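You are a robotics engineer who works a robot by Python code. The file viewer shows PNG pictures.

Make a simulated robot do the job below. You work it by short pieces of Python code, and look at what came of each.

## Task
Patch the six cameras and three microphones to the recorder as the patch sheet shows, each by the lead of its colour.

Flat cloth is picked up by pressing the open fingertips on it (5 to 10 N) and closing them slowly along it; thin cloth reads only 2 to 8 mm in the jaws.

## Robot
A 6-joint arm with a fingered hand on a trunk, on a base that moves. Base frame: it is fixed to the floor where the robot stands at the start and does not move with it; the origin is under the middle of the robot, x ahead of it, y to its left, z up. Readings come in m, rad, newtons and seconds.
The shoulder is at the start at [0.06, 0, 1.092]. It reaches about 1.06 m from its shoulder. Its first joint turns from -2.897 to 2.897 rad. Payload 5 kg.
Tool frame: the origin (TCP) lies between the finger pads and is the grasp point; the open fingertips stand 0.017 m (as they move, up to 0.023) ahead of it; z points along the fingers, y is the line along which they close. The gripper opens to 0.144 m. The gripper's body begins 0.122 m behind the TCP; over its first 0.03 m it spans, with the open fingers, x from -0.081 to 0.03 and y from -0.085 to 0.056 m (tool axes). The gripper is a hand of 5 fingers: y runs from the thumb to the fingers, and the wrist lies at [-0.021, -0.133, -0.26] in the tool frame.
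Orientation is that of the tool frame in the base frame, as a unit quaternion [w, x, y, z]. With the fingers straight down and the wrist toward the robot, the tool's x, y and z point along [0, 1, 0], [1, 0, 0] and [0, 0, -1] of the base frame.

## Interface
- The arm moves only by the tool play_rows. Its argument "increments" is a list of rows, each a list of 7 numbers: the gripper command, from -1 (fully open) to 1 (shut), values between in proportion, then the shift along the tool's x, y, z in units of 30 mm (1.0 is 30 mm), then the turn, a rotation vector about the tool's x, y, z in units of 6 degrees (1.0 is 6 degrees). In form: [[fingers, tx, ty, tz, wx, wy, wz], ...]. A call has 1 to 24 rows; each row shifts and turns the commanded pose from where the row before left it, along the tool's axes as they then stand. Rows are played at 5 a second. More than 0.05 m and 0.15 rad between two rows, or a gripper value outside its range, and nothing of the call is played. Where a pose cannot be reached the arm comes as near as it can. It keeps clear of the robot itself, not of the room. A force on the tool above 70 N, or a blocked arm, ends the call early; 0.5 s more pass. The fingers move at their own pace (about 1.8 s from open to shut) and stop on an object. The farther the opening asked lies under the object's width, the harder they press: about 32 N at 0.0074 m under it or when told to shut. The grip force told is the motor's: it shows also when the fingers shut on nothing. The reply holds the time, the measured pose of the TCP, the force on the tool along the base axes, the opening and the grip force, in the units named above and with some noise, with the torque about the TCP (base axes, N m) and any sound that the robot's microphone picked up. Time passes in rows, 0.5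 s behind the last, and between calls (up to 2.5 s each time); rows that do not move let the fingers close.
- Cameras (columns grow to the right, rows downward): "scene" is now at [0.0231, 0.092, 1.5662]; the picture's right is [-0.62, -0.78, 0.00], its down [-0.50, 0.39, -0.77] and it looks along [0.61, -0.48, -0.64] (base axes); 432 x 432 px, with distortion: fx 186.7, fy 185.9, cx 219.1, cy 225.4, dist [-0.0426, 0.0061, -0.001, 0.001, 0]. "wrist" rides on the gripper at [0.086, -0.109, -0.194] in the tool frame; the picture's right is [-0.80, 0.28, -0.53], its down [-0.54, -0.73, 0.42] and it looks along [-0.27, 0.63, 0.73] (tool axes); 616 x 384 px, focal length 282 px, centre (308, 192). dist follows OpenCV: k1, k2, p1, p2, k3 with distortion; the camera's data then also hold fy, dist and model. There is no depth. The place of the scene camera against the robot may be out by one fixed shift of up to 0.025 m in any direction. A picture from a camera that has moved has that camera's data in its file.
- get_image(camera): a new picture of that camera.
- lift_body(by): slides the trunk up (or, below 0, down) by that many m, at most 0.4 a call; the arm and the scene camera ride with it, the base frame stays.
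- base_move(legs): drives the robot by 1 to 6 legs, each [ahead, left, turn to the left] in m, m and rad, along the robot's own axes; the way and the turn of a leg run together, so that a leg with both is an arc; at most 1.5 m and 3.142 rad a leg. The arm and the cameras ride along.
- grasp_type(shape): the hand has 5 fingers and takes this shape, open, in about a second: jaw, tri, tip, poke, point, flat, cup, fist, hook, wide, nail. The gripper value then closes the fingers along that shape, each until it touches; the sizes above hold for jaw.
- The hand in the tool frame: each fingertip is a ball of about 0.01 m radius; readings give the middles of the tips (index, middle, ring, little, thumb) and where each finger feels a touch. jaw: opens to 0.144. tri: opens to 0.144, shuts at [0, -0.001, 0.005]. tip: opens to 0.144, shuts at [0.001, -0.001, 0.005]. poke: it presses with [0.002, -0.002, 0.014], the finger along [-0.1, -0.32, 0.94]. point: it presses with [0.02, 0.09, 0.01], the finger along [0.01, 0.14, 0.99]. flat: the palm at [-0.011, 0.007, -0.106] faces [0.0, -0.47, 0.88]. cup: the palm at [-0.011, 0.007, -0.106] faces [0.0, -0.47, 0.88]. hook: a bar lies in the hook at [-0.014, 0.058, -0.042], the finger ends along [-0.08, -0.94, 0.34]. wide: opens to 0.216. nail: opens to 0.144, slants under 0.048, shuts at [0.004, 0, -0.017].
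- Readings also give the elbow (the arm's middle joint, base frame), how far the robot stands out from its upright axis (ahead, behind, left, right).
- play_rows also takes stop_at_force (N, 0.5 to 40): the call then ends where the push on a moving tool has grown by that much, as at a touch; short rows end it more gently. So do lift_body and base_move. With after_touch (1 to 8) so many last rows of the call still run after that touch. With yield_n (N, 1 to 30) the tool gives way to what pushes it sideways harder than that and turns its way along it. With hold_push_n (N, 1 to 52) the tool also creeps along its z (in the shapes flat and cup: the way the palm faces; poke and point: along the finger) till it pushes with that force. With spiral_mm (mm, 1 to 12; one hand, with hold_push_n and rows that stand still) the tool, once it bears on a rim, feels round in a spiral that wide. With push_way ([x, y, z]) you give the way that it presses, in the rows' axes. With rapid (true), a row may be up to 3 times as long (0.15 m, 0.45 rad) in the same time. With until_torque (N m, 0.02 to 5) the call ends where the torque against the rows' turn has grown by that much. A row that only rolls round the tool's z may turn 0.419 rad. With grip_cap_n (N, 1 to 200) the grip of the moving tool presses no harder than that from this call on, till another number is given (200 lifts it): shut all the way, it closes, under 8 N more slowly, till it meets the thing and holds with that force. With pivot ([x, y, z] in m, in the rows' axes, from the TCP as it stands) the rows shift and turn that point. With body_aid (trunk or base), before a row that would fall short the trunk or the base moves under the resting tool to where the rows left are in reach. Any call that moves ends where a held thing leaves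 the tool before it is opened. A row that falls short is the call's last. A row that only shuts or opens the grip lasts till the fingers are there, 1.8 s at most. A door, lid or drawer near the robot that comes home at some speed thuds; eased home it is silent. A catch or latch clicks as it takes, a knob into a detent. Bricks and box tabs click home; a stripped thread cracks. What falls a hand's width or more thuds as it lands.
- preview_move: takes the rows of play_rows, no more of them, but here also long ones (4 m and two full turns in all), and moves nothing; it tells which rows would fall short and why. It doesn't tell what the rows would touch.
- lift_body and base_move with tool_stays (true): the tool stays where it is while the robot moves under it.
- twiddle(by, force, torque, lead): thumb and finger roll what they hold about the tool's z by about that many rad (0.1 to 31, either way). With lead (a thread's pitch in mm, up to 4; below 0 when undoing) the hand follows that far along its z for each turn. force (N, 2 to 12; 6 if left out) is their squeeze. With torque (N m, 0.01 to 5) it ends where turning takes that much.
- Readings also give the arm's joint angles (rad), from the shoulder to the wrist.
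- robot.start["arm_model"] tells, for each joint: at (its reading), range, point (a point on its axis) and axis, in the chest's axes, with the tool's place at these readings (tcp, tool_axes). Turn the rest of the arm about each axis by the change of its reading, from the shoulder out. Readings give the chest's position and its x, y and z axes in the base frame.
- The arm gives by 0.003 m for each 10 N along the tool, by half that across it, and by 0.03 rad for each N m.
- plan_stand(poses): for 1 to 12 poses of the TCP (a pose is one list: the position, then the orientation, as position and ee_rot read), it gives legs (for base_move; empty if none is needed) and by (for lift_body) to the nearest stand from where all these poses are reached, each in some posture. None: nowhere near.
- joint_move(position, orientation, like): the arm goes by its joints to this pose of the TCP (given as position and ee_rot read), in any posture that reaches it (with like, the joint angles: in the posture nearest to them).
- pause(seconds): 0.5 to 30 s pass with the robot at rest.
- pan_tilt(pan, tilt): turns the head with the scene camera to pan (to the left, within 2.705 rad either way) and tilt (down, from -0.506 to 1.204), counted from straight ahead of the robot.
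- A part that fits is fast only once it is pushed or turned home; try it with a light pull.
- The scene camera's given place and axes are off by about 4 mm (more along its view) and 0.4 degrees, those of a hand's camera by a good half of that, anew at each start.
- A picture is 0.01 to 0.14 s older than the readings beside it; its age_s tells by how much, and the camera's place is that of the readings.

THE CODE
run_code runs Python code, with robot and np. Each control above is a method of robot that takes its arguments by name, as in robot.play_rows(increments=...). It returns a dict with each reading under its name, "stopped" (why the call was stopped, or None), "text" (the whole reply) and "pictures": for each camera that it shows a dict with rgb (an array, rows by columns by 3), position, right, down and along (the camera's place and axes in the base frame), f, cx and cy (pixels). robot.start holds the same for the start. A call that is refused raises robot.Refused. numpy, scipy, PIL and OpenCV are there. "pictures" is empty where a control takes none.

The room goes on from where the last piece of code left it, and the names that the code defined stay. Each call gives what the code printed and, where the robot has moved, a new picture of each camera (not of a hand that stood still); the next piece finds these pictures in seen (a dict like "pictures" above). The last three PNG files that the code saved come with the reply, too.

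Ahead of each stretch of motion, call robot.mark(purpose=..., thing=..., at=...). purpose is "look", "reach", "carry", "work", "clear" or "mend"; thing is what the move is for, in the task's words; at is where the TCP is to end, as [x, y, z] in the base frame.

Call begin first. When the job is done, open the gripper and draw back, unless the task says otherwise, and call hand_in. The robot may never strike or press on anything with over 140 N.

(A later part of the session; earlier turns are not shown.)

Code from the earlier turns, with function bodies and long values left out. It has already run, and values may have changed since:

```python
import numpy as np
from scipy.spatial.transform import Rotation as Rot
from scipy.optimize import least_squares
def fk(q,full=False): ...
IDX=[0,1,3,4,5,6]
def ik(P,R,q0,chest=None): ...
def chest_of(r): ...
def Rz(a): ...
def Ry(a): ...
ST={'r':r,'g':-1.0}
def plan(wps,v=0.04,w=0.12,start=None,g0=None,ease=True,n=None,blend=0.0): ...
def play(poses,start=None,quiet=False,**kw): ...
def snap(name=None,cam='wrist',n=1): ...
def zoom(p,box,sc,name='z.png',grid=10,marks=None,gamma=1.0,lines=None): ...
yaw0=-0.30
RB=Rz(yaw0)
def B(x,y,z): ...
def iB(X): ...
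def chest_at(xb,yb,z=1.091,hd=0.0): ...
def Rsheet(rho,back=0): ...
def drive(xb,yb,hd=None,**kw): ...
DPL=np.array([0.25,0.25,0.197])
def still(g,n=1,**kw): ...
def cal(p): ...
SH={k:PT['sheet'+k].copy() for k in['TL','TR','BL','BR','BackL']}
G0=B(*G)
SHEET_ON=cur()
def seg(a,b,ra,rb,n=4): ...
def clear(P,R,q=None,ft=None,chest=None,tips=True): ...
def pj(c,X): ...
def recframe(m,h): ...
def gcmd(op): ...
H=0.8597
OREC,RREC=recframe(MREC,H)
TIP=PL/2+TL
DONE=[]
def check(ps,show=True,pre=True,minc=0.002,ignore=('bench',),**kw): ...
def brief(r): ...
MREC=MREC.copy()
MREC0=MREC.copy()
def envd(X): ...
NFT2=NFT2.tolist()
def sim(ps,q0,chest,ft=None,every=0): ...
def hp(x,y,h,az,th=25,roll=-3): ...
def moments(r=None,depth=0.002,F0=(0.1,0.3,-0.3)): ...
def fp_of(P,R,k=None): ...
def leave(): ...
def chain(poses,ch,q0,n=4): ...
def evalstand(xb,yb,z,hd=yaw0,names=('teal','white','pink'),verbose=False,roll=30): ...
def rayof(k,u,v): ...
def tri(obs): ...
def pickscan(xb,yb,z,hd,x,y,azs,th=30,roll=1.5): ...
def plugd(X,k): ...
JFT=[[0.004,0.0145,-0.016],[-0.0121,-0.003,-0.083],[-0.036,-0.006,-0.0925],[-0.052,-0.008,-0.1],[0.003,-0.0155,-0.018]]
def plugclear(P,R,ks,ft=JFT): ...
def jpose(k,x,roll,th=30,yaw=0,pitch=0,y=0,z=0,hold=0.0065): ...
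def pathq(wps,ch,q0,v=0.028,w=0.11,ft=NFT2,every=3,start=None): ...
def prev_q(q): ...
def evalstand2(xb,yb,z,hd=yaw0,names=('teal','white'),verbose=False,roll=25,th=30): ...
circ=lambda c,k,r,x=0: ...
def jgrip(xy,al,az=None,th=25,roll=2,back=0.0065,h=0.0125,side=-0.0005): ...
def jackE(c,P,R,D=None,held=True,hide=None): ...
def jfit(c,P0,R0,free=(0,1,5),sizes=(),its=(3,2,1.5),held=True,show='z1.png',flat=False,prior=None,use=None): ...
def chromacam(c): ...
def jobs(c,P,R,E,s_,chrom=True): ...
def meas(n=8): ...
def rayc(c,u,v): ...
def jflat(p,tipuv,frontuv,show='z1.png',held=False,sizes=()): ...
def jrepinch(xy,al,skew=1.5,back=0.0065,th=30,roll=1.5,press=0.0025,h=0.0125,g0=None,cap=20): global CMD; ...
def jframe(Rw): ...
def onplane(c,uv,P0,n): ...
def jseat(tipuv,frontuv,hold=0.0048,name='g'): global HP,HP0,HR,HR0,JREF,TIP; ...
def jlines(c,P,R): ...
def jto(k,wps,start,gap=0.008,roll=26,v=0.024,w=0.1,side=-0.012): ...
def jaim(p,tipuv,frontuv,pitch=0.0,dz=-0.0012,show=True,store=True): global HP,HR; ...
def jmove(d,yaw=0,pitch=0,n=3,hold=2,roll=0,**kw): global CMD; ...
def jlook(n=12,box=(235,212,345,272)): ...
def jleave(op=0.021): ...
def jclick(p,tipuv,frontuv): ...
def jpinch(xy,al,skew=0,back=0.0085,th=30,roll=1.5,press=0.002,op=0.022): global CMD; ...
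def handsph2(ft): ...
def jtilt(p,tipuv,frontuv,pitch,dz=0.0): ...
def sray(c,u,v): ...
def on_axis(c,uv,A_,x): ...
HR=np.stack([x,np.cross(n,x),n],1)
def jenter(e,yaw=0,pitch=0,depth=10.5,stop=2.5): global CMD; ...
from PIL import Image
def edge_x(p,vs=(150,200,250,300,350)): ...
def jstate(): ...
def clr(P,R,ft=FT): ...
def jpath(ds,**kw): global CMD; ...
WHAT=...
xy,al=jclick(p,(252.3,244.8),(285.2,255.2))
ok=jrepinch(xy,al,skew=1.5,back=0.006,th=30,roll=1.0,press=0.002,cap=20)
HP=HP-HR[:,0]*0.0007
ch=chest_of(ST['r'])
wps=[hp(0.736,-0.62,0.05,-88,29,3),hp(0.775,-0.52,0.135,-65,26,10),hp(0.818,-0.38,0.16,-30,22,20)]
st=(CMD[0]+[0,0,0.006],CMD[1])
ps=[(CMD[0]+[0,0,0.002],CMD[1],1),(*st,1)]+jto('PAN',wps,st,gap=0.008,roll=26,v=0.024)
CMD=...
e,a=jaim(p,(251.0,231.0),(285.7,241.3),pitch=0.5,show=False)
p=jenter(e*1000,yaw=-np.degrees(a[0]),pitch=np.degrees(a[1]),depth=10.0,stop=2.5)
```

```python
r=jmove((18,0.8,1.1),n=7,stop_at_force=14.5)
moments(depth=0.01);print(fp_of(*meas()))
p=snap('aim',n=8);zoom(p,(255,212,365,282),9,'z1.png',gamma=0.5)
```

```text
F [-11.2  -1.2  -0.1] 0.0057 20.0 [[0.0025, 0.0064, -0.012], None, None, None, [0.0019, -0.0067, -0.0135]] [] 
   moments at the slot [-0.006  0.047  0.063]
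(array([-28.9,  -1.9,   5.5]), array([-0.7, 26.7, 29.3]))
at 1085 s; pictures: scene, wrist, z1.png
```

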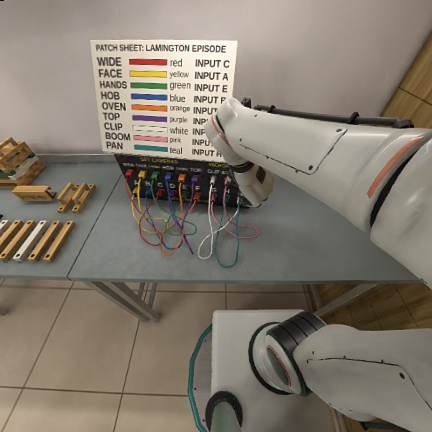

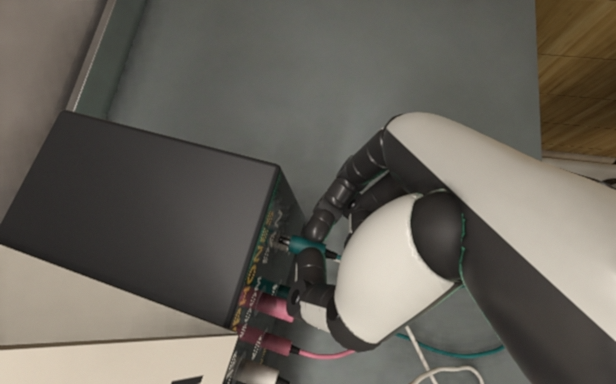

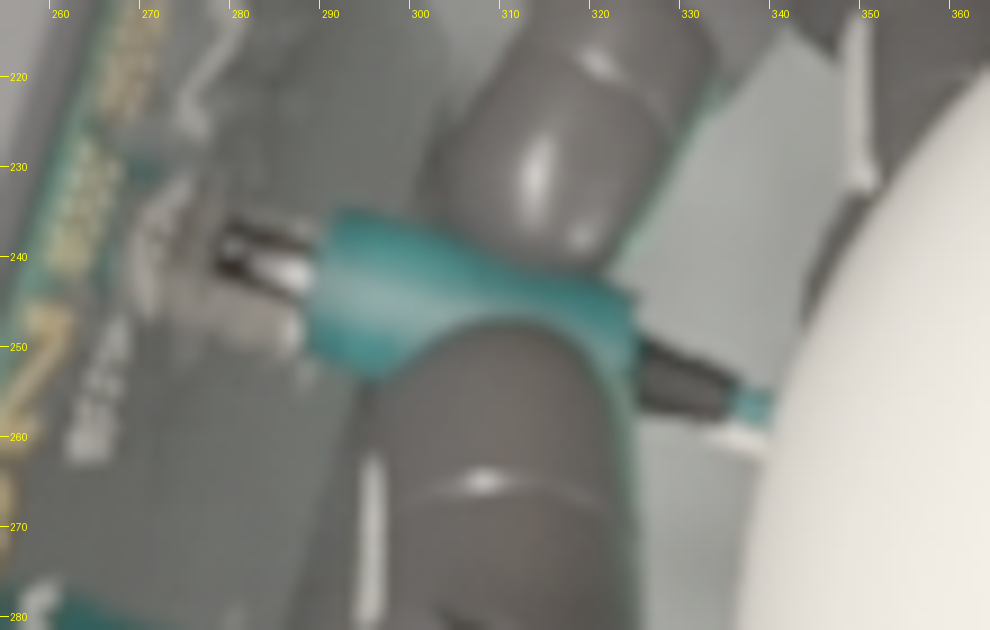

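```python
r=jpath([(1.5,-0.3,0),(3.5,-0.6,0),(5.5,-0.6,0),(7.5,-0.6,0),(9.5,-0.6,0),(11,-0.6,0),(11.5,-0.6,0),(11.5,-0.6,0),(11.5,-0.6,0)],stop_at_force=5)
moments(depth=0.01);print(fp_of(*meas()))
p=snap('aim',n=8);zoom(p,(255,212,365,282),9,'z1.png',gamma=0.5)
```

```text
F [-5.1  0.4  0.8] 0.0058 19.8 ['heard: snap'] stopped in row 7: the force on the tool changed by as much as was asked; the commanded pose now lies on the row's line, as far along as the tool got
   moments at the slot [-0.014  0.044  0.006]
(array([-17.4,  -2.7,   5.6]), array([-0.6, 26.7, 29.4]))
at 1087 s; pictures: scene, wrist, z1.png
```

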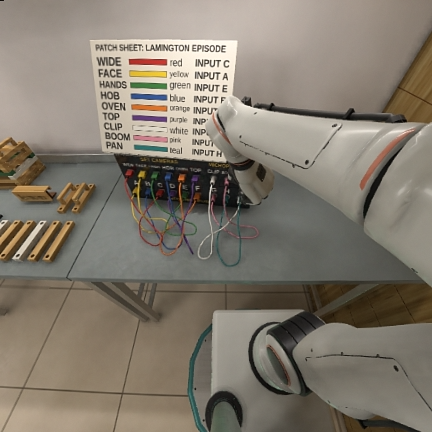

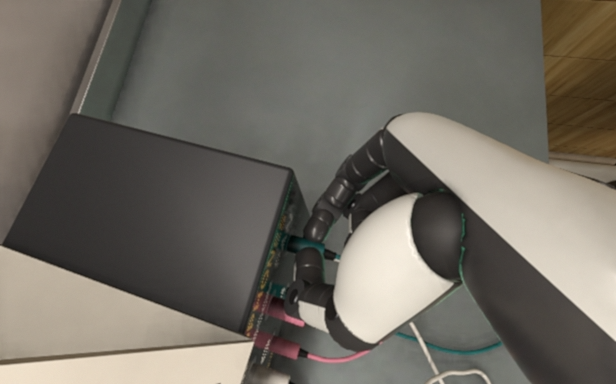

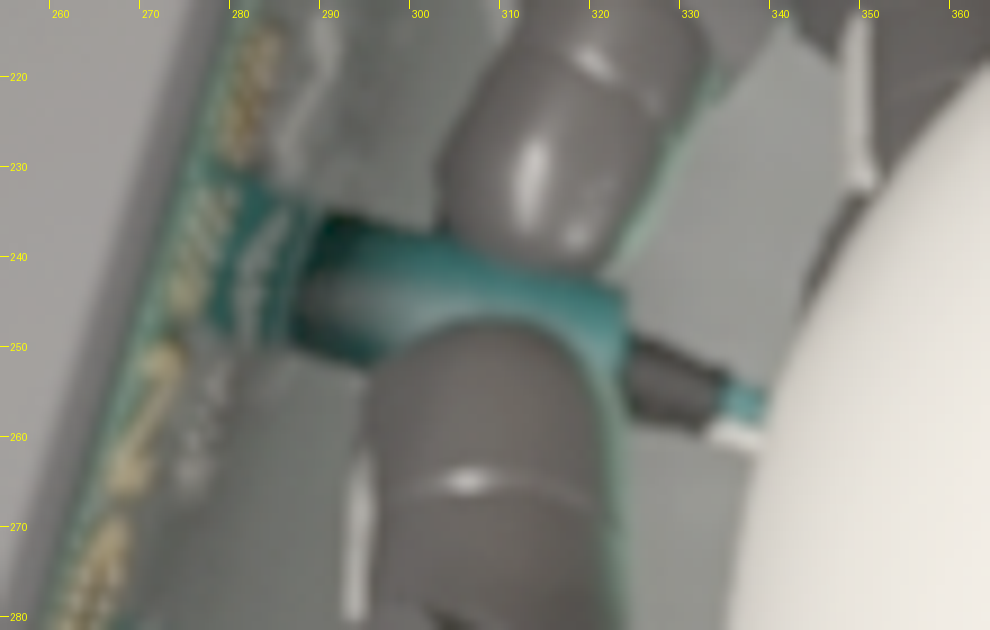

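```python
DONE.append('PAN');print(DONE)
np.set_printoptions(suppress=True,precision=4)
for nm in ['SHEET_ON','G','G0','TOP','dS','nS','SH','DPL','SHEETOFF','MREC','MREC0','yaw0','BODY']:
    try: print(nm,globals()[nm])
    except Exception as e: print(nm,'missing')
```

```text
['A', 'B', 'C', 'WIDE', 'FACE', 'D', 'E', 'HANDS', 'F', 'HOB', 'OVEN', 'TOP', 'G', 'H', 'J', 'CLIP', 'BOOM', 'PAN']
SHEET_ON (array([ 1.0032, -0.3334,  1.2979]), array([[ 0.4879,  0.8341, -0.2574],
       [ 0.7059, -0.2035,  0.6785],
       [ 0.5136, -0.5127, -0.688 ]]))
G [ 0.8085 -0.2776  1.1009]
G0 [ 0.6904 -0.5041  1.1009]
TOP [ 0.8234 -0.2776  1.127 ]
dS [-0.495  0.    -0.869]
nS [ 0.869  0.    -0.495]
SH {'TL': array([ 0.7686, -0.308 ,  1.1264]), 'TR': array([ 0.6406, -0.709 ,  1.1278]), 'BL': array([ 0.6255, -0.2629,  0.8639]), 'BR': array([ 0.4973, -0.6644,  0.8632]), 'BackL': array([ 0.8077, -0.3205,  0.8641]), 'BackR': array([ 0.6794, -0.7219,  0.8634])}
DPL [0.25  0.25  0.197]
SHEETOFF {'d': array([0.25 , 0.25 , 0.197])}
MREC [ 0.9741  0.1643 -0.1354  0.4766  0.1562  0.1984  0.0402  0.0483  0.1344  0.0545  0.0124]
MREC0 [ 0.9238  0.1549 -0.023   0.4766  0.1562  0.1984  0.0402  0.0483  0.1344  0.0545  0.0124]
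yaw0 -0.3
BODY [(np.float64(0.015), np.float64(0.035), np.float64(-0.1), np.float64(0.018)), (np.float64(-0.010666666666666666), np.float64(0.03333333333333334), np.float64(-0.10333333333333335), np.float64(0.018)), (np.float64(-0.036333333333333336), np.float64(0.03166666666666666), np.float64(-0.10666666666666667), np.float64(0.018)), (np.float64(-0.062), np.float64(0.03), np.float64(-0.11), np.float64(0.018)), (np.float64(0.008), np.float64(-0.01), np.float64(-0.135), np.float64(0.024)), (np.float64(-0.013), np.float64(-0.010000000000000002), np.float64(-0.1366666666666667), np.float64(0.024000000000000004)), (np.float64(-0.034), np.float64(-0.01), np.float64(-0.13833333333333334), np.float64(0.024)), (np.float64(-0.055), np.float64(-0.01), np.float64(-0.14), np.float64(0.024)), (np.float64(0.008), np.float64(-0.06), np.float64(-0.135), np.float64(0.025)), (np.float64(-0.0185), np.float64(-0.055), np.float64(-0.15000000000000002), np.float64(0.026500000000000003)), (np.float64(-0.045), np.float64(-0.05), np.float64(-0.165), np.float64(0.028)), (np.float64(-0.021), np.float64(-0.075), np.float64(-0.185), np.float64(0.038)), (np.float64(-0.021), np.float64(-0.09433333333333334), np.float64(-0.21000000000000002), np.float64(0.04266666666666667)), (np.float64(-0.021), np.float64(-0.11366666666666667), np.float64(-0.23500000000000001), np.float64(0.04733333333333333)), (np.float64(-0.021), np.float64(-0.133), np.float64(-0.26), np.float64(0.052)), (0.088, -0.115, -0.202, 0.029), (np.float64(0.08), np.float64(-0.115), np.float64(-0.205), np.float64(0.01)), (np.float64(0.053333333333333344), np.float64(-0.11000000000000001), np.float64(-0.20833333333333334), np.float64(0.010000000000000002)), (np.float64(0.026666666666666672), np.float64(-0.10500000000000001), np.float64(-0.21166666666666667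), np.float64(0.01)), (np.float64(0.0), np.float64(-0.1), np.float64(-0.215), np.float64(0.01))]
at 1087 s; pictures: none, as the robot has not moved
```

```python
pS=snap('s',cam='scene',n=10);c=cal(pS)
o0,R0_=recframe(MREC0,H);TR_=RREC@R0_.T
mv=lambda X:OREC+TR_@(X+B(*DPL)-o0)
K=['TL','TR','BL','BR','BackL','BackR'];U={k:pj(c,mv(SH[k]))[0] for k in K};print({k:np.round(v,1) for k,v in U.items()})
ims=[zoom(pS,(int(U[k][0])-14,int(U[k][1])-14,int(U[k][0])+14,int(U[k][1])+14),14,None,grid=5,marks=[U[k]]) for k in ('TL','TR','BL')]
im=Image.new('RGB',(392*3,392));[im.paste(a,(392*i,0)) for i,a in enumerate(ims)];im.save('z1.png')
print(np.round(iB(mv(G0)),4),np.round(iB(OREC+TR_@(SHEET_ON[0]-o0)),4),np.round(iB(SHEET_ON[0]),4),np.round(Rot.from_matrix(SHEET_ON[1]@Rsheet(0.6).T).as_rotvec()@RB,3))
print(chest_of(ST['r'])[0],iB(chest_of(ST['r'])[0]),ST['r']['robot x, y, heading'])
```

```text
{'TL': array([88.3, 39.9]), 'TR': array([237.5,  39. ]), 'BL': array([103.5, 152.3]), 'BR': array([228.4, 160.5]), 'BackL': array([127.8, 126.8]), 'BackR': array([233. , 132.4])}
[ 1.0875 -0.0322  1.2979] [ 1.0865 -0.0265  1.2979] [ 1.0569 -0.022   1.2979] [0.035 0.022 0.04 ]
[ 0.2529 -0.4602  0.9514] [ 0.3776 -0.3649  0.9514] [0.2537, -0.4616, -0.297]
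at 1087 s; pictures: z1.png
```

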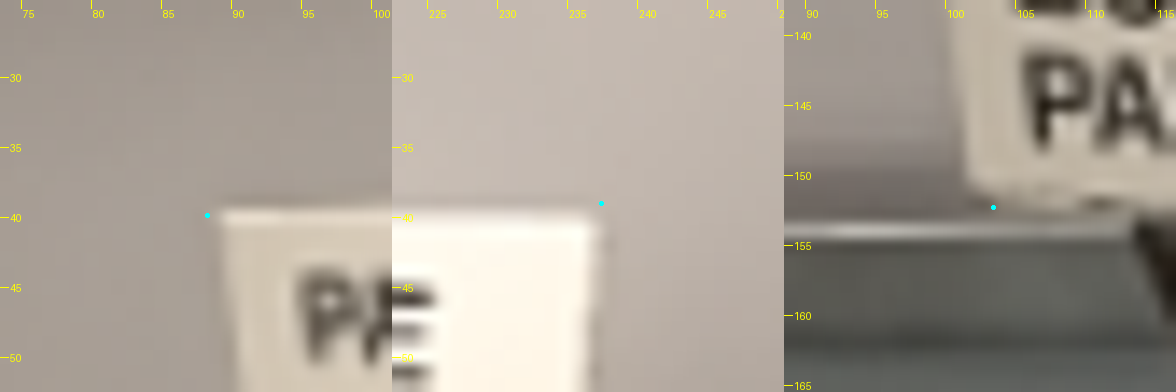

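```python
def jawft(op):
    o=np.array([[0.009,0.082,0.005],[-0.016,0.082,0.006],[-0.039,0.083,0],[-0.061,0.08,-0.027],[0,-0.083,0.003]]);s=np.array([[0.009,0.01,0.006],[-0.016,0.01,0.006],[-0.039,0.011,0],[-0.06,0.014,-0.017],[0,-0.011,0.004]])
    f=op/0.144;return (s+(o-s)*f).tolist()
P,R=CMD;CMD0=CMD;ax=RREC[:,0];ch=chest_of(ST['r']);q0=np.array(ST['r']['joint angles'])
pre=[(P-ax*0.001,R,1)];CMD=pre[-1][:2];lv=jleave(0.019);CMD=CMD0;g=gcmd(0.03)
psA=pre+lv+plan([(*hp(0.845,-0.30,0.19,0,26,22),g),(*hp(0.84,-0.32,0.28,30,22,12),g)],v=0.035,w=0.11,start=lv[-1][:2],g0=lv[-1][2],blend=1.0)
qA=sim(psA[2:],q0,ch,ft=NFT2,every=3)
ch2=chest_at(0.373,-0.152,1.171,yaw0);d=ch2[0]-ch[0]
for f in (0,0.5,1):
    dd=d*[f,f,1];print(f,{k:round(v,3) for k,v in clear(psA[-1][0]+dd,psA[-1][1],qA,ft=jawft(0.144),chest=(ch[0]+dd,ch[1])).items() if v<0.15})
P1,R1=psA[-1][0]+d,psA[-1][1];print(np.round(iB(P1),3))
Pg=mv(G0)+B(0.004,0.004,0);Rb=lambda back:TR_@Rz(-0.009)@Rsheet(0.6,back);Rg=Rb(0)
gS=gcmd(0.06)
psB=plan([(B(0.97,-0.085,1.39),Rb(0.5),gS),(Pg+TR_@B(0.025,-0.05,0.075),Rb(0.2),gS),(Pg-Rg[:,2]*0.035,Rg,gS),(Pg,Rg,gS)],v=0.035,w=0.11,start=(P1,R1),g0=-1,blend=0.8)
qB=sim(psB,qA,ch2,ft=jawft(0.06),every=3)
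print([(round(clear(P_,R_,ft=jawft(0.06))['sheet']*1000)) for P_,R_,g_ in psB])
```

```text
12 rows err 0.0 dq 0.16 margin [2.44 0.98 0.46 1.99 1.34 0.8 ] end [-0.23 -0.49  1.92 -0.8   1.52  1.03] {'rec': (0.012, 0), 'sheet': (0.028, 0)}
[[-0.41 -0.26  2.09 -0.83  1.32  2.2 ]
 [-0.42 -0.33  2.1  -0.85  1.39  2.16]
 [-0.37 -0.43  2.08 -0.87  1.51  1.77]
 [-0.29 -0.48  2.   -0.85  1.52  1.35]
 [-0.23 -0.49  1.92 -0.8   1.52  1.03]]
0 {}
0.5 {}
1 {'panel': 0.147}
[ 0.837 -0.103  1.343]
17 rows err 0.0 dq 0.25 margin [2.63 0.98 0.63 2.06 0.95 1.97] end [ 0.06  0.57  0.88 -0.09  1.76 -0.14] {'sheet': (0.013, 11)}
[[-0.23 -0.49  1.92 -0.8   1.52  1.03]
 [-0.09 -0.45  1.89 -0.52  1.29  0.74]
 [ 0.08 -0.34  1.81 -0.09  1.15  0.23]
 [ 0.19 -0.15  1.65  0.25  1.21 -0.31]
 [ 0.15  0.28  1.13  0.07  1.51 -0.24]
 [ 0.09  0.65  0.66 -0.16  1.91 -0.19]]
[181, 170, 158, 147, 136, 125, 114, 100, 84, 59, 30, 13, 23, 26, 27, 24, 22]
at 1087 s; pictures: none, as the robot has not moved
```

```python
def sheetpts(P,R,Rrel):
    """sheet's sample points for a TCP pose; Rrel = tool orientation that belongs to the original sheet pose"""
    Q=R@Rrel.T;pts=[]
    for s in np.linspace(0,1,9):
        b=SH['BL']+(SH['BR']-SH['BL'])*s;t=SH['TL']+(SH['TR']-SH['TL'])*s;k=SH['BackL']+(SH['BackR']-SH['BackL'])*s
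        pts+=[b+(t-b)*f for f in np.linspace(0,1,7)]+[b+(k-b)*f for f in (0.33,0.66,1)]
    return P+(np.array(pts)-G0)@Q.T
def armd(X,q,chest):
    c,A=chest;J=fk(q,True)[2]@A.T+c
    a=np.array(seg(J[1],J[1],0.1,0.1,1)+seg(J[1],J[3],0.08,0.08,8)+seg(J[3],J[4],0.07,0.062,4)+seg(J[4],J[5],0.06,0.055,6))
    return (np.linalg.norm(X[:,None]-a[None,:,:3],axis=2)-a[None,:,3]).min()
R00=Rz(-0.009)@Rsheet(0.6);Pf=G0+B(-0.03,-0.005,0)
for zc in (1.171,1.21):
    ch2=chest_at(0.373,-0.152,zc,yaw0)
    qB=sim(psB,qA,ch2,ft=jawft(0.06))
    psC=plan([(Pg+[0,0,0.03],Rg,1),(Pf+B(0.0,0.02,0.225),R00,1),(Pf+[0,0,0.15],R00,1),(Pf,R00,1)],v=0.03,w=0.05,start=(Pg,Rg),g0=1,blend=0.8)
    q=qB.copy();o=[]
    for P_,R_,g_ in psC:
        q,e=ik(P_,R_,q,ch2);o.append((round(armd(sheetpts(P_,R_,R00),q,ch2),2),round(q[1],2),round(q[3],2),round(e,3)))
    print(zc,o[::2],np.round(q[IDX],2))
    # recorder grip
    for yy in (0.05,0.09):
      for lean in (0,0.2):
        Rr=RREC@Ry(-lean)@np.array([[0,1,0],[1,0,0],[0,0,-1.]]);Pr=OREC+RREC@np.array([MREC[4]/2,-yy,MREC[5]-0.02])
        q_,e=ik(Pr,Rr,q,ch2);print('  rec',yy,lean,round(e,4),np.round(q_[IDX],2),{k:round(v,3) for k,v in clear(Pr,Rr,q_,ft=jawft(0.18),chest=ch2).items() if v<0.12 and k!='sheet'})
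```

```text
17 rows err 0.0 dq 0.25 margin [2.63 0.98 0.63 2.06 0.95 1.97] end [ 0.06  0.57  0.88 -0.09  1.76 -0.14] {'sheet': (0.013, 11)}
1.171 [(np.float64(0.16), np.float64(0.58), np.float64(0.82), np.float64(0.0)), (np.float64(0.16), np.float64(0.49), np.float64(0.92), np.float64(0.0)), (np.float64(0.16), np.float64(0.34), np.float64(1.13), np.float64(0.0)), (np.float64(0.16), np.float64(0.23), np.float64(1.29), np.float64(0.0)), (np.float64(0.16), np.float64(0.13), np.float64(1.41), np.float64(0.0)), (np.float64(0.16), np.float64(0.05), np.float64(1.5), np.float64(0.0)), (np.float64(0.16), np.float64(-0.01), np.float64(1.57), np.float64(0.0)), (np.float64(0.14), np.float64(-0.05), np.float64(1.63), np.float64(0.0)), (np.float64(0.15), np.float64(-0.04), np.float64(1.72), np.float64(0.0)), (np.float64(0.16), np.float64(-0.02), np.float64(1.83), np.float64(0.0)), (np.float64(0.16), np.float64(0.02), np.float64(1.94), np.float64(0.0)), (np.float64(0.16), np.float64(0.07), np.float64(2.01), np.float64(0.0))] [ 0.73  0.08  2.03  0.09  1.48 -1.03]
  rec 0.05 0 0.0 [-0.49  0.39  1.74 -0.87  0.67  0.97] {'wall': 0.07, 'rec': 0.011, 'panel': 0.074}
  rec 0.05 0.2 0.0 [-0.55  0.34  1.9   2.05 -0.6  -1.29] {'wall': 0.083, 'rec': 0.009, 'panel': 0.117}
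  rec 0.09 0 0.0 [-0.43  0.34  1.82 -0.85  0.61  0.94] {'wall': 0.076, 'rec': 0.011, 'panel': 0.09}
  rec 0.09 0.2 0.0 [-0.48  0.29  1.98  1.97 -0.54 -1.29] {'wall': 0.088, 'rec': 0.009}
17 rows err 0.0 dq 0.22 margin [2.63 0.96 0.54 2.06 1.11 1.95] end [ 0.06  0.54  1.02 -0.02  1.62 -0.13] {'sheet': (0.013, 11)}
1.21 [(np.float64(0.16), np.float64(0.54), np.float64(0.97), np.float64(0.0)), (np.float64(0.16), np.float64(0.46), np.float64(1.07), np.float64(0.0)), (np.float64(0.16), np.float64(0.32), np.float64(1.25), np.float64(0.0)), (np.float64(0.16), np.float64(0.21), np.float64(1.4), np.float64(0.0)), (np.float64(0.16), np.float64(0.12), np.float64(1.52), np.float64(0.0)), (np.float64(0.16), np.float64(0.04), np.float64(1.61), np.float64(0.0)), (np.float64(0.16), np.float64(-0.02), np.float64(1.67), np.float64(0.0)), (np.float64(0.15), np.float64(-0.06), np.float64(1.73), np.float64(0.0)), (np.float64(0.16), np.float64(-0.04), np.float64(1.81), np.float64(0.0)), (np.float64(0.16), np.float64(0.01), np.float64(1.91), np.float64(0.0)), (np.float64(0.16), np.float64(0.06), np.float64(2.0), np.float64(0.0)), (np.float64(0.16), np.float64(0.12), np.float64(2.06), np.float64(0.0))] [ 0.73  0.14  2.07  0.15  1.37 -1.05]
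  rec 0.05 0 0.0 [-0.49  0.45  1.77 -0.95  0.6   1.09] {'wall': 0.07, 'rec': 0.011, 'panel': 0.069}
  rec 0.05 0.2 0.0 [-0.55  0.41  1.92  1.9  -0.58 -1.13] {'wall': 0.083, 'rec': 0.009, 'panel': 0.112}
  rec 0.09 0 0.0 [-0.43  0.39  1.85 -0.94  0.54  1.08] {'wall': 0.076, 'rec': 0.011, 'panel': 0.086}
  rec 0.09 0.2 0.0 [-0.48  0.35  2.    1.79 -0.52 -1.1 ] {'wall': 0.088, 'rec': 0.009}
at 1087 s; pictures: none, as the robot has not moved
```

```python
psA=pre+lv+plan([(*hp(0.848,-0.30,0.19,0,25,22),g),(*hp(0.852,-0.32,0.28,30,20,12),g)],v=0.035,w=0.11,start=lv[-1][:2],g0=lv[-1][2],blend=1.0)
qA=sim(psA[2:],q0,ch,ft=NFT2)
if check(psA,ft=NFT2):
    robot.mark(purpose='clear',thing=WHAT,at=psA[-1][0].tolist())
    r=play(psA,start=CMD0);CMD=psA[-1][:2]
    p=snap('after',n=6);zoom(p,(0,130,330,384),4,'z1.png',gamma=0.7)
    WHAT='patch sheet'
    robot.mark(purpose='reach',thing='the patch sheet, to stand it back in its place',at=Pg.tolist())
    r=drive(0.373,-0.152)
    r=robot.lift_body(by=float(1.19-chest_of(ST['r'])[0][2]));ST['r']=r;brief(r)
    r=robot.grasp_type(shape='jaw');ST['r']=r;brief(r);ST['g']=-1
    print(r['fingertips'],iB(chest_of(r)[0]))
```

```text
12 rows err 0.0 dq 0.17 margin [2.44 1.03 0.46 2.   1.32 0.8 ] end [-0.22 -0.43  1.87 -0.81  1.55  1.  ] {'rec': (0.012, 0), 'sheet': (0.028, 0)}
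14 rows; ikerr 0.0 max dq 0.17 end q [-0.22 -0.43  1.87 -0.81  1.55  1.  ] {'rec': (0.008, 0), 'sheet': (0.025, 0)}
t:1090.6 | position:[0.7207, -0.5524, 1.1234] | ft_force:[0.5, 0.1, 0.0] | ft_torque:[-0.05, -0.01, 0.01] | opening:0.0289 | finger_force:0.0 | joint angles:[-0.222, -0.447, 0.0, 1.885, -0.806, 1.536, 0.997] | stopped:  | []
t:1092.3 | position:[0.7783, -0.3449, 1.122] | ft_force:[-1.0, -1.0, -0.3] | ft_torque:[0.07, -0.03, 0.05] | opening:0.0289 | finger_force:0.0 | joint angles:[-0.22, -0.447, 0.0, 1.885, -0.806, 1.534, 0.998] | stopped:  | []
base in bench frame [ 0.373 -0.151] -0.294 tcp [ 0.8455 -0.0995  1.122 ]
t:1095.6 | position:[0.7786, -0.3445, 1.3492] | ft_force:[0.8, -0.2, 0.3] | ft_torque:[0.04, 0.01, 0.01] | opening:0.0289 | finger_force:0.0 | joint angles:[-0.22, -0.447, 0.0, 1.885, -0.806, 1.532, 0.998] | stopped:  | []
t:1096.5 | position:[0.7806, -0.3456, 1.3501] | ft_force:[-0.5, 0.1, -0.4] | ft_torque:[-0.04, -0.02, 0.02] | opening:0.1327 | finger_force:0.1 | joint angles:[-0.218, -0.447, 0.0, 1.885, -0.805, 1.532, 0.995] | stopped:  | []
[[0.0062, 0.0809, 0.0045], [-0.0163, 0.076, 0.0045], [-0.0389, 0.077, 0.0023], [-0.0628, 0.0691, -0.0207], [0.001, -0.0807, 0.0034]] [ 0.3716 -0.1464  1.1811]
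at 1097 s; pictures: scene, wrist, z1.png
```

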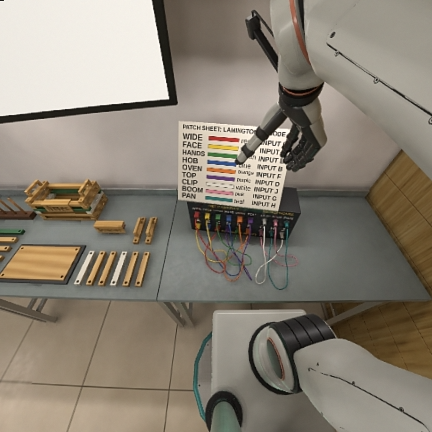

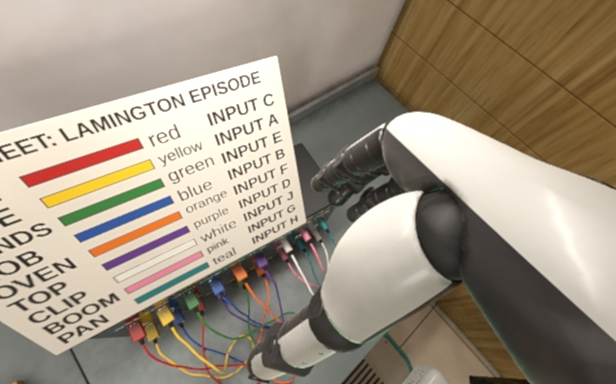

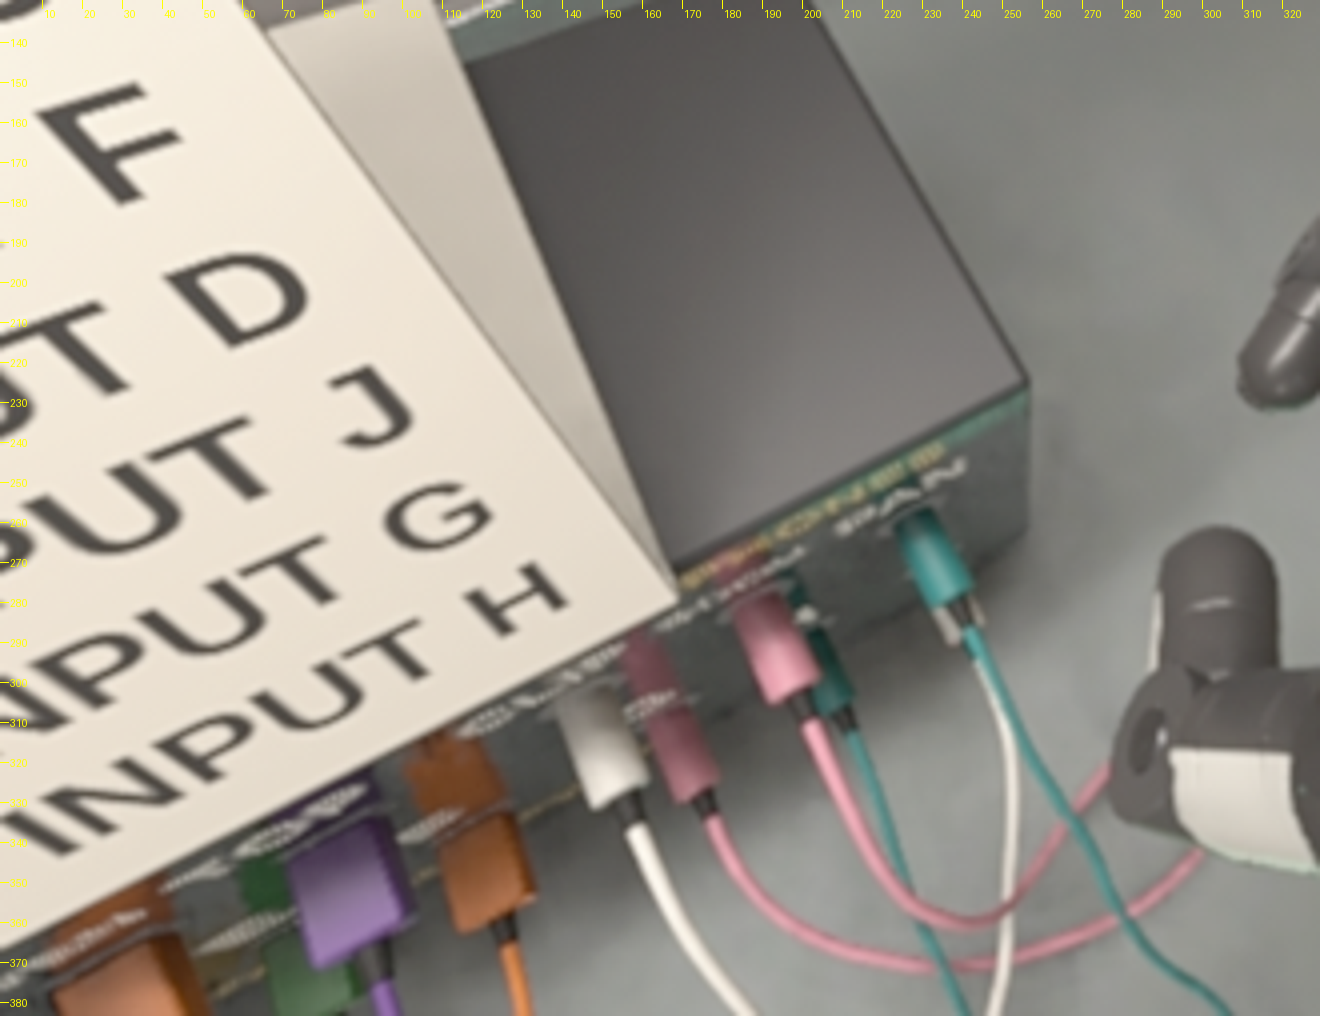

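```python
pS=snap('s',cam='scene',n=10);cS=cal(pS);pW=snap('w',n=8);cW=cal(pW)
def tiles(items,name='z1.png',r=12,sc=14):
    ims=[]
    for p_,uv in items:
        u_,v_=int(round(uv[0])),int(round(uv[1]));ims.append(zoom(p_,(u_-r,v_-r,u_+r,v_+r),sc,None,grid=5,marks=[uv]))
    w=2*r*sc;nx=min(3,len(ims));im=Image.new('RGB',(w*nx,w*((len(ims)+nx-1)//nx)))
    for i,a_ in enumerate(ims): im.paste(a_,(w*(i%nx),w*(i//nx)))
    im.save(name)
it=[(pS,pj(cS,mv(SH[k]))[0]) for k in ('TL','BL','BR')]+[(pW,pj(cW,mv(SH[k]))[0]) for k in ('TR','BL','BR')]
print([np.round(u_,1) for _,u_ in it]);tiles(it,r=14)
```

```text
[array([177.7, 120.9]), array([178.9, 200. ]), array([279.1, 209.1]), array([271.4,  47.7]), array([ 62.8, 352.3]), array([304.6, 214.5])]
at 1099 s; pictures: z1.png
```

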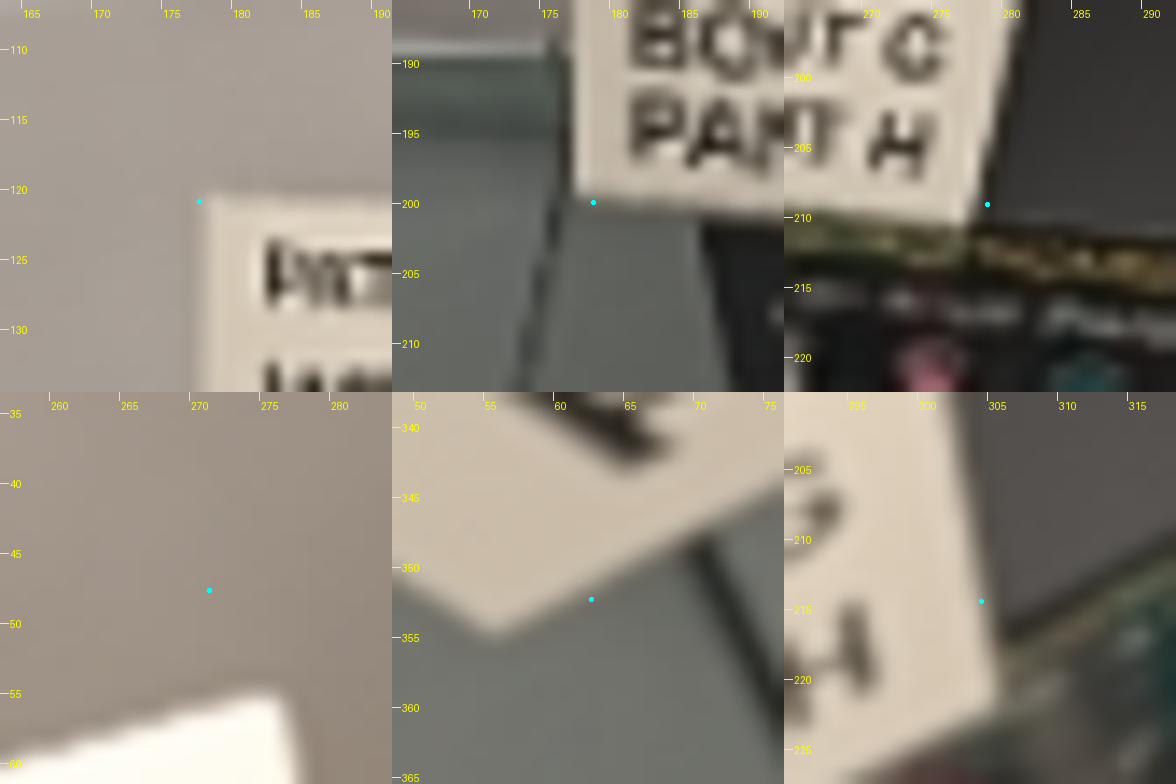

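```python
obs=[(cS,'TL',178.0,120.3),(cS,'BL',177.4,199.4),(cS,'BR',277.6,210.8),(cW,'TR',276.5,54.7),(cW,'BL',55.8,355.3),(cW,'BR',305.9,221.8)]
def f3(x): return np.concatenate([pj(c_,mv(G0)+B(x[0],x[1],0)+Rz(x[2])@TR_@(SH[k]-G0))[0]-[u_,v_] for c_,k,u_,v_ in obs])
o=least_squares(f3,np.zeros(3));print(np.round(o.fun,1),o.x)
xs=o.x;Pg=mv(G0)+B(xs[0],xs[1],0);QS=Rz(xs[2])@TR_;print(np.round(iB(Pg),4),np.degrees(Rot.from_matrix(QS).as_rotvec()))
Rb=lambda back:QS@Rz(-0.009)@Rsheet(0.6,back);Rg=Rb(0)
ch=chest_of(ST['r']);q0=np.array(ST['r']['joint angles']);CMD=meas()
psB=plan([(B(0.97,-0.085,1.392),Rb(0.5),gcmd(0.08)),(Pg+QS@B(0.025,-0.05,0.078),Rb(0.2),gS),(Pg-Rg[:,2]*0.035,Rg,gS),(Pg,Rg,gS)],v=0.033,w=0.1,start=CMD,g0=-1,blend=0.8);psB+=[psB[-1]]
qB=sim(psB,q0,ch,ft=jawft(0.06),every=3)
print([(round(clear(P_,R_,ft=jawft(0.072*(1-g_)))['sheet']*1000)) for P_,R_,g_ in psB])
print(check(psB,ft=jawft(0.06)))
```

```text
[-0.6  0.4 -0.   0.2 -0.2  0.7 -0.6  0.6  0.9 -0.8 -0.5  0.4] [-0.0061  0.0031 -0.0376]
[ 1.0815 -0.0291  1.2979] [ 0.   0.  -8.6]
19 rows err 0.0 dq 0.2 margin [2.64 1.02 0.68 2.06 1.06 2.01] end [ 0.07  0.5   1.01 -0.05  1.67 -0.1 ] {'sheet': (0.008, 17)}
[[-0.22 -0.45  1.88 -0.8   1.53  1.  ]
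 [-0.1  -0.43  1.87 -0.56  1.32  0.77]
 [ 0.06 -0.35  1.83 -0.18  1.15  0.34]
 [ 0.18 -0.21  1.72  0.18  1.15 -0.16]
 [ 0.18  0.13  1.35  0.14  1.37 -0.24]
 [ 0.13  0.52  0.85 -0.07  1.74 -0.17]
 [ 0.07  0.5   1.01 -0.05  1.67 -0.1 ]]
[153, 144, 134, 124, 116, 109, 102, 94, 85, 71, 49, 25, 14, 16, 13, 18, 16, 8, 8]
19 rows; ikerr 0.0 max dq 0.2 end q [ 0.07  0.5   1.01 -0.05  1.67 -0.1 ] {'sheet': (0.008, 17), 'strip': (0.058, 13)}
True
at 1102 s; pictures: scene, wrist
```

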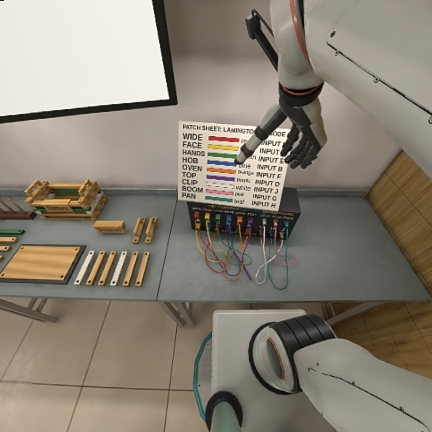

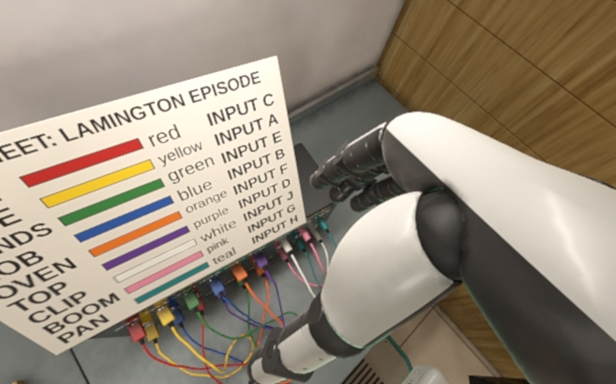

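```python
robot.mark(purpose='reach',thing='the patch sheet, to stand it back in its place',at=Pg.tolist())
r=play(psB,start=CMD,grip_cap_n=200);CMD=psB[-1][:2];print(r['fingertips'],r.get('touch'))
pW=snap('w',n=6);cW=cal(pW)
E=[Pg+QS@(SH['TL']+(SH['TR']-SH['TL'])*f-G0) for f in np.linspace(0.1,0.9,9)]
zoom(pW,(0,0,616,384),2,'z1.png',grid=50,marks=pj(cW,np.array(E)))
```

```text
t:1107.0 | position:[1.0251, -0.3496, 1.2988] | ft_force:[-0.1, 1.8, 0.6] | ft_torque:[-0.01, -0.04, -0.04] | opening:0.0601 | finger_force:0.1 | joint angles:[0.079, 0.492, 0.0, 1.009, -0.049, 1.67, -0.105] | stopped:  | []
[[0.008, 0.0403, 0.0058], [-0.0154, 0.04, 0.005], [-0.0387, 0.0407, -0.0002], [-0.0601, 0.0445, -0.0175], [-0.0005, -0.0412, 0.0043]] None
at 1107 s; pictures: scene, wrist, z1.png
```

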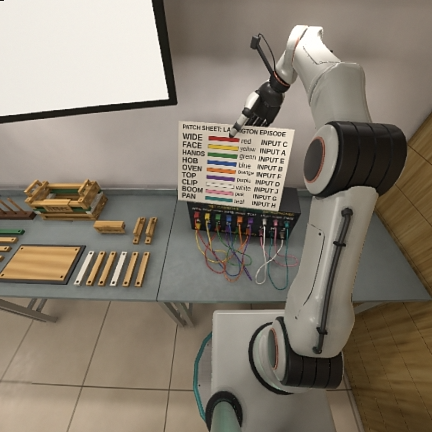

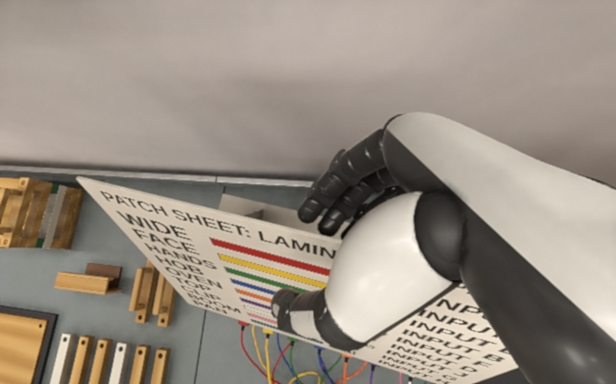

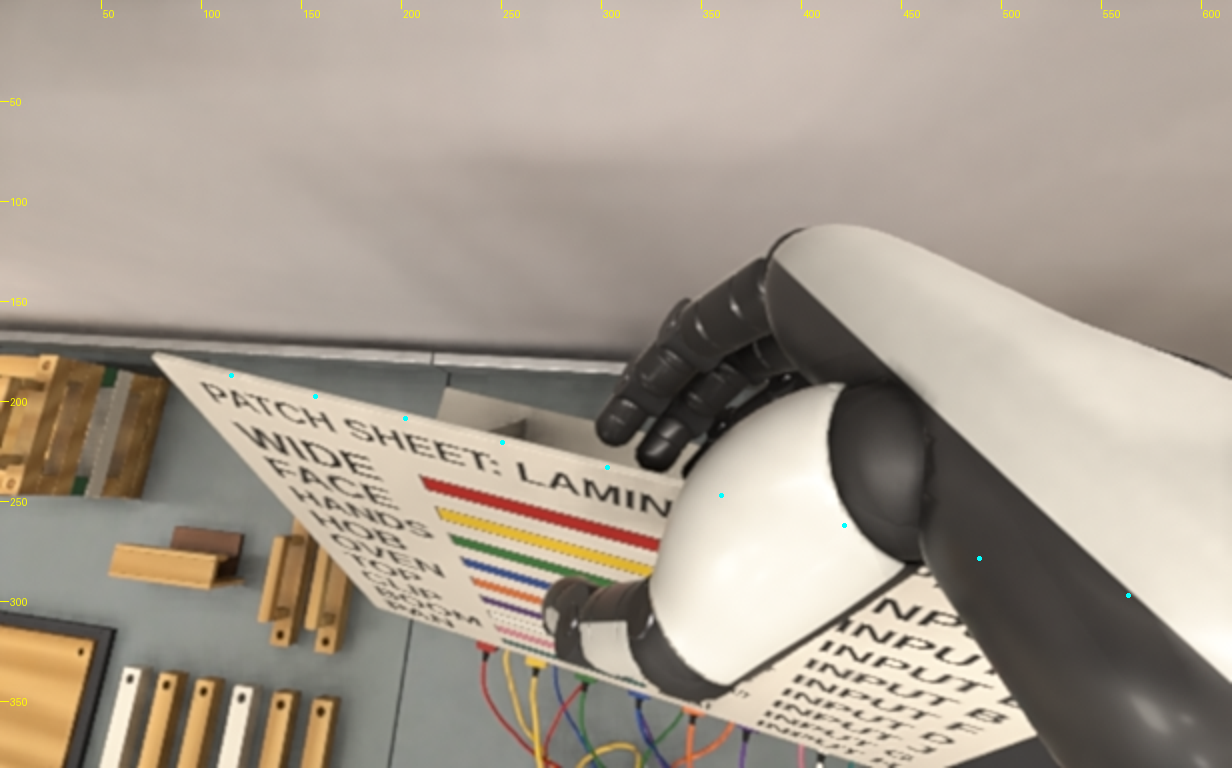

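```python
robot.mark(purpose='carry',thing='the patch sheet, back to its place',at=Pf.tolist())
r=still(1.0,4);print(r['fingertips'],r.get('touch'))
if r['finger_force']>15 and r['touch'] and r['touch'][4] is not None:
    ps=[(Pg+[0,0,h_],Rg,1) for h_ in (0.003,0.009,0.018,0.027,0.033,0.035,0.035)]
    r=play(ps,start=CMD);CMD=ps[-1][:2]
pS=snap('s',cam='scene',n=10);cS=cal(pS);pW=snap('w',n=8);cW=cal(pW);Pm,Rm=meas()
now=lambda X:Pm+Rm@R00.T@(X-G0)
it=[(pS,pj(cS,now(SH[k]))[0]) for k in ('TL','TR','BL','BR')]+[(pW,pj(cW,now(SH[k]))[0]) for k in ('TL','BL')]
print([np.round(u_,1) for _,u_ in it]);tiles(it,r=20,sc=10)
```

```text
t:1110.2 | position:[1.0255, -0.349, 1.2956] | ft_force:[-0.7, 0.9, 0.3] | mean force:[-0.11, -0.03, -0.07] | ft_torque:[-0.03, -0.06, -0.02] | opening:0.0003 | finger_force:32.5 | joint angles:[0.079, 0.489, 0.0, 1.018, -0.045, 1.663, -0.105] | stopped:  | ['touch: [[0.0119, 0.0005, 0.0059], [-0.0153, -0.0003, 0.0045], [-0.039, -0.0028, 0.0001], [-0.0603, -0.0024, -0.0173], [0.0016, -0.0041, 0.0042]]']
[[0.0127, 0.0054, 0.0057], [-0.0152, 0.007, 0.0042], [-0.0385, 0.0059, 0.0001], [-0.0603, 0.0047, -0.0179], [0.002, -0.0112, 0.0043]] [[0.0119, 0.0005, 0.0059], [-0.0153, -0.0003, 0.0045], [-0.039, -0.0028, 0.0001], [-0.0603, -0.0024, -0.0173], [0.0016, -0.0041, 0.0042]]
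t:1111.9 | position:[1.0256, -0.3482, 1.3338] | ft_force:[-0.4, 0.0, -2.6] | ft_torque:[-0.11, -0.11, -0.01] | opening:0.0003 | finger_force:32.5 | joint angles:[0.077, 0.517, 0.0, 0.885, -0.106, 1.784, -0.112] | stopped:  | ['touch: [[0.0013, 0.0012, 0.0061], [-0.0145, -0.0002, 0.0049], [-0.0383, -0.0032, 0.0003], -, [-0.0022, -0.0032, 0.0036]]']
[array([175.3, 110.2]), array([297. , 118.3]), array([175.5, 193.3]), array([279.2, 205.5]), array([ 77.3, 175.6]), array([189.7, 300.9])]
at 1112 s; pictures: scene, wrist, z1.png
```

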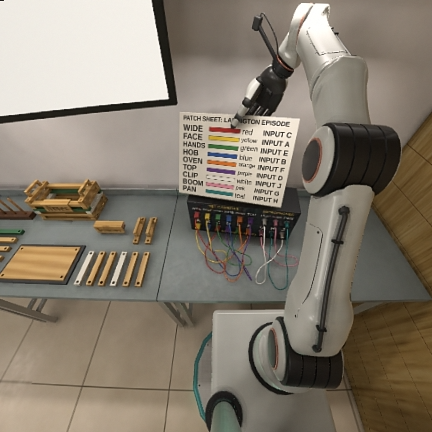

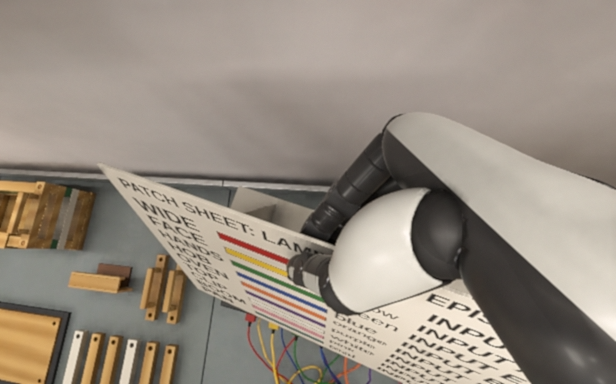

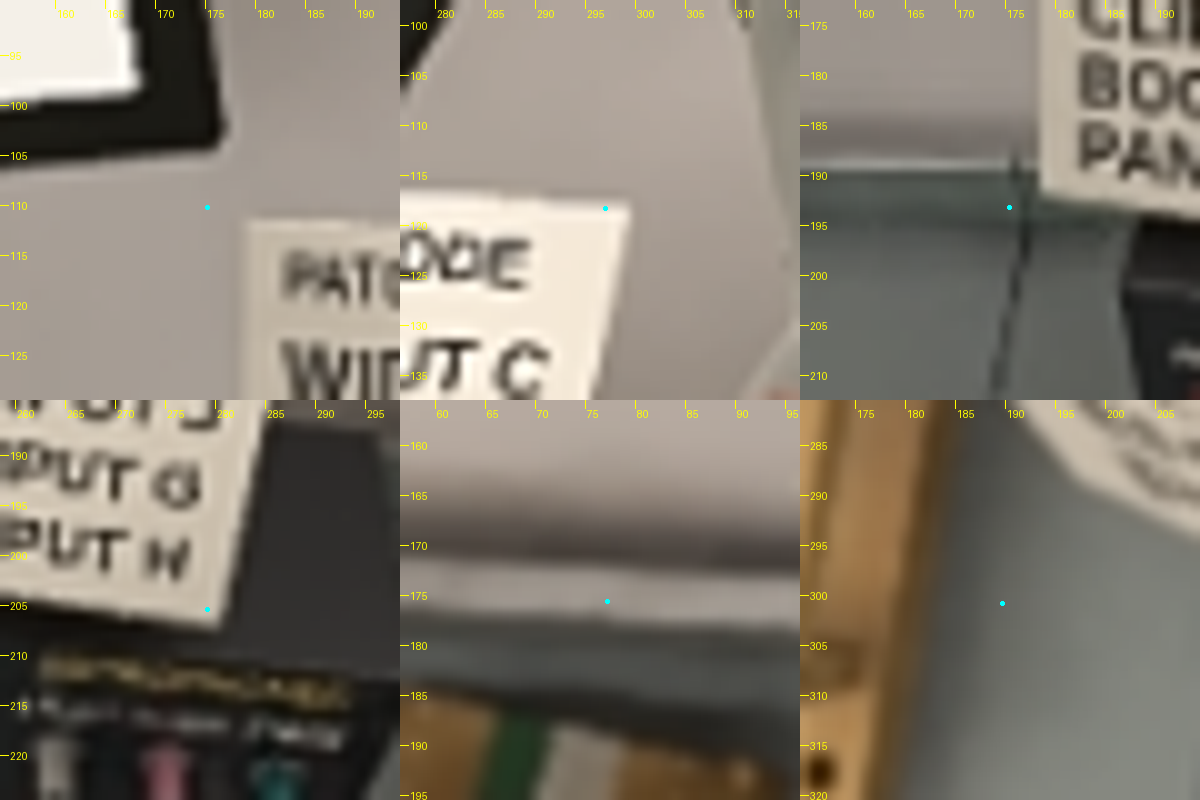

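```python
tiles([(pW,(98,164)),(pW,(197,289)),(pW,(235,187))],r=12)
obs=[(cS,'TL',179.0,111.2),(cS,'TR',299.6,117.9),(cS,'BL',178.4,191.7),(cS,'BR',280.5,207.4),(cW,'TL',97.5,163.3),(cW,'BL',197,288.7)]
Q0=Rm@R00.T
def f6(x): return np.r_[np.concatenate([pj(c_,Pm+x[:3]+Rot.from_rotvec(x[3:]).as_matrix()@Q0@(SH[k]-G0))[0]-[u_,v_] for c_,k,u_,v_ in obs]),x[:3]*100]
o=least_squares(f6,np.zeros(6));print(np.round(o.fun,1),RB.T@o.x[:3],RB.T@o.x[3:])
QN=Rot.from_rotvec(o.x[3:]).as_matrix()@Q0;GN=Pm+o.x[:3]
for k in K: print(k,np.round(iB(GN+QN@(SH[k]-G0))-[0,0,H],3))
print(np.degrees(RB.T@Rot.from_matrix(QN).as_rotvec()))
```

```text
[-0.4 -0.2  0.1  0.6 -0.4  0.3 -0.3  0.3 -0.3 -0.5  0.9  0.5 -0.4 -0.3 -0. ] [-0.003  -0.0043 -0.0001] [-0.04   -0.0058 -0.0878]
TL [1.145 0.169 0.491]
TR [ 1.041 -0.238  0.508]
BL [1.002 0.195 0.226]
BR [ 0.898 -0.213  0.241]
BackL [1.187 0.149 0.23 ]
BackR [ 1.083 -0.259  0.245]
[ -2.2656  -0.7504 -13.7334]
at 1112 s; pictures: z1.png
```

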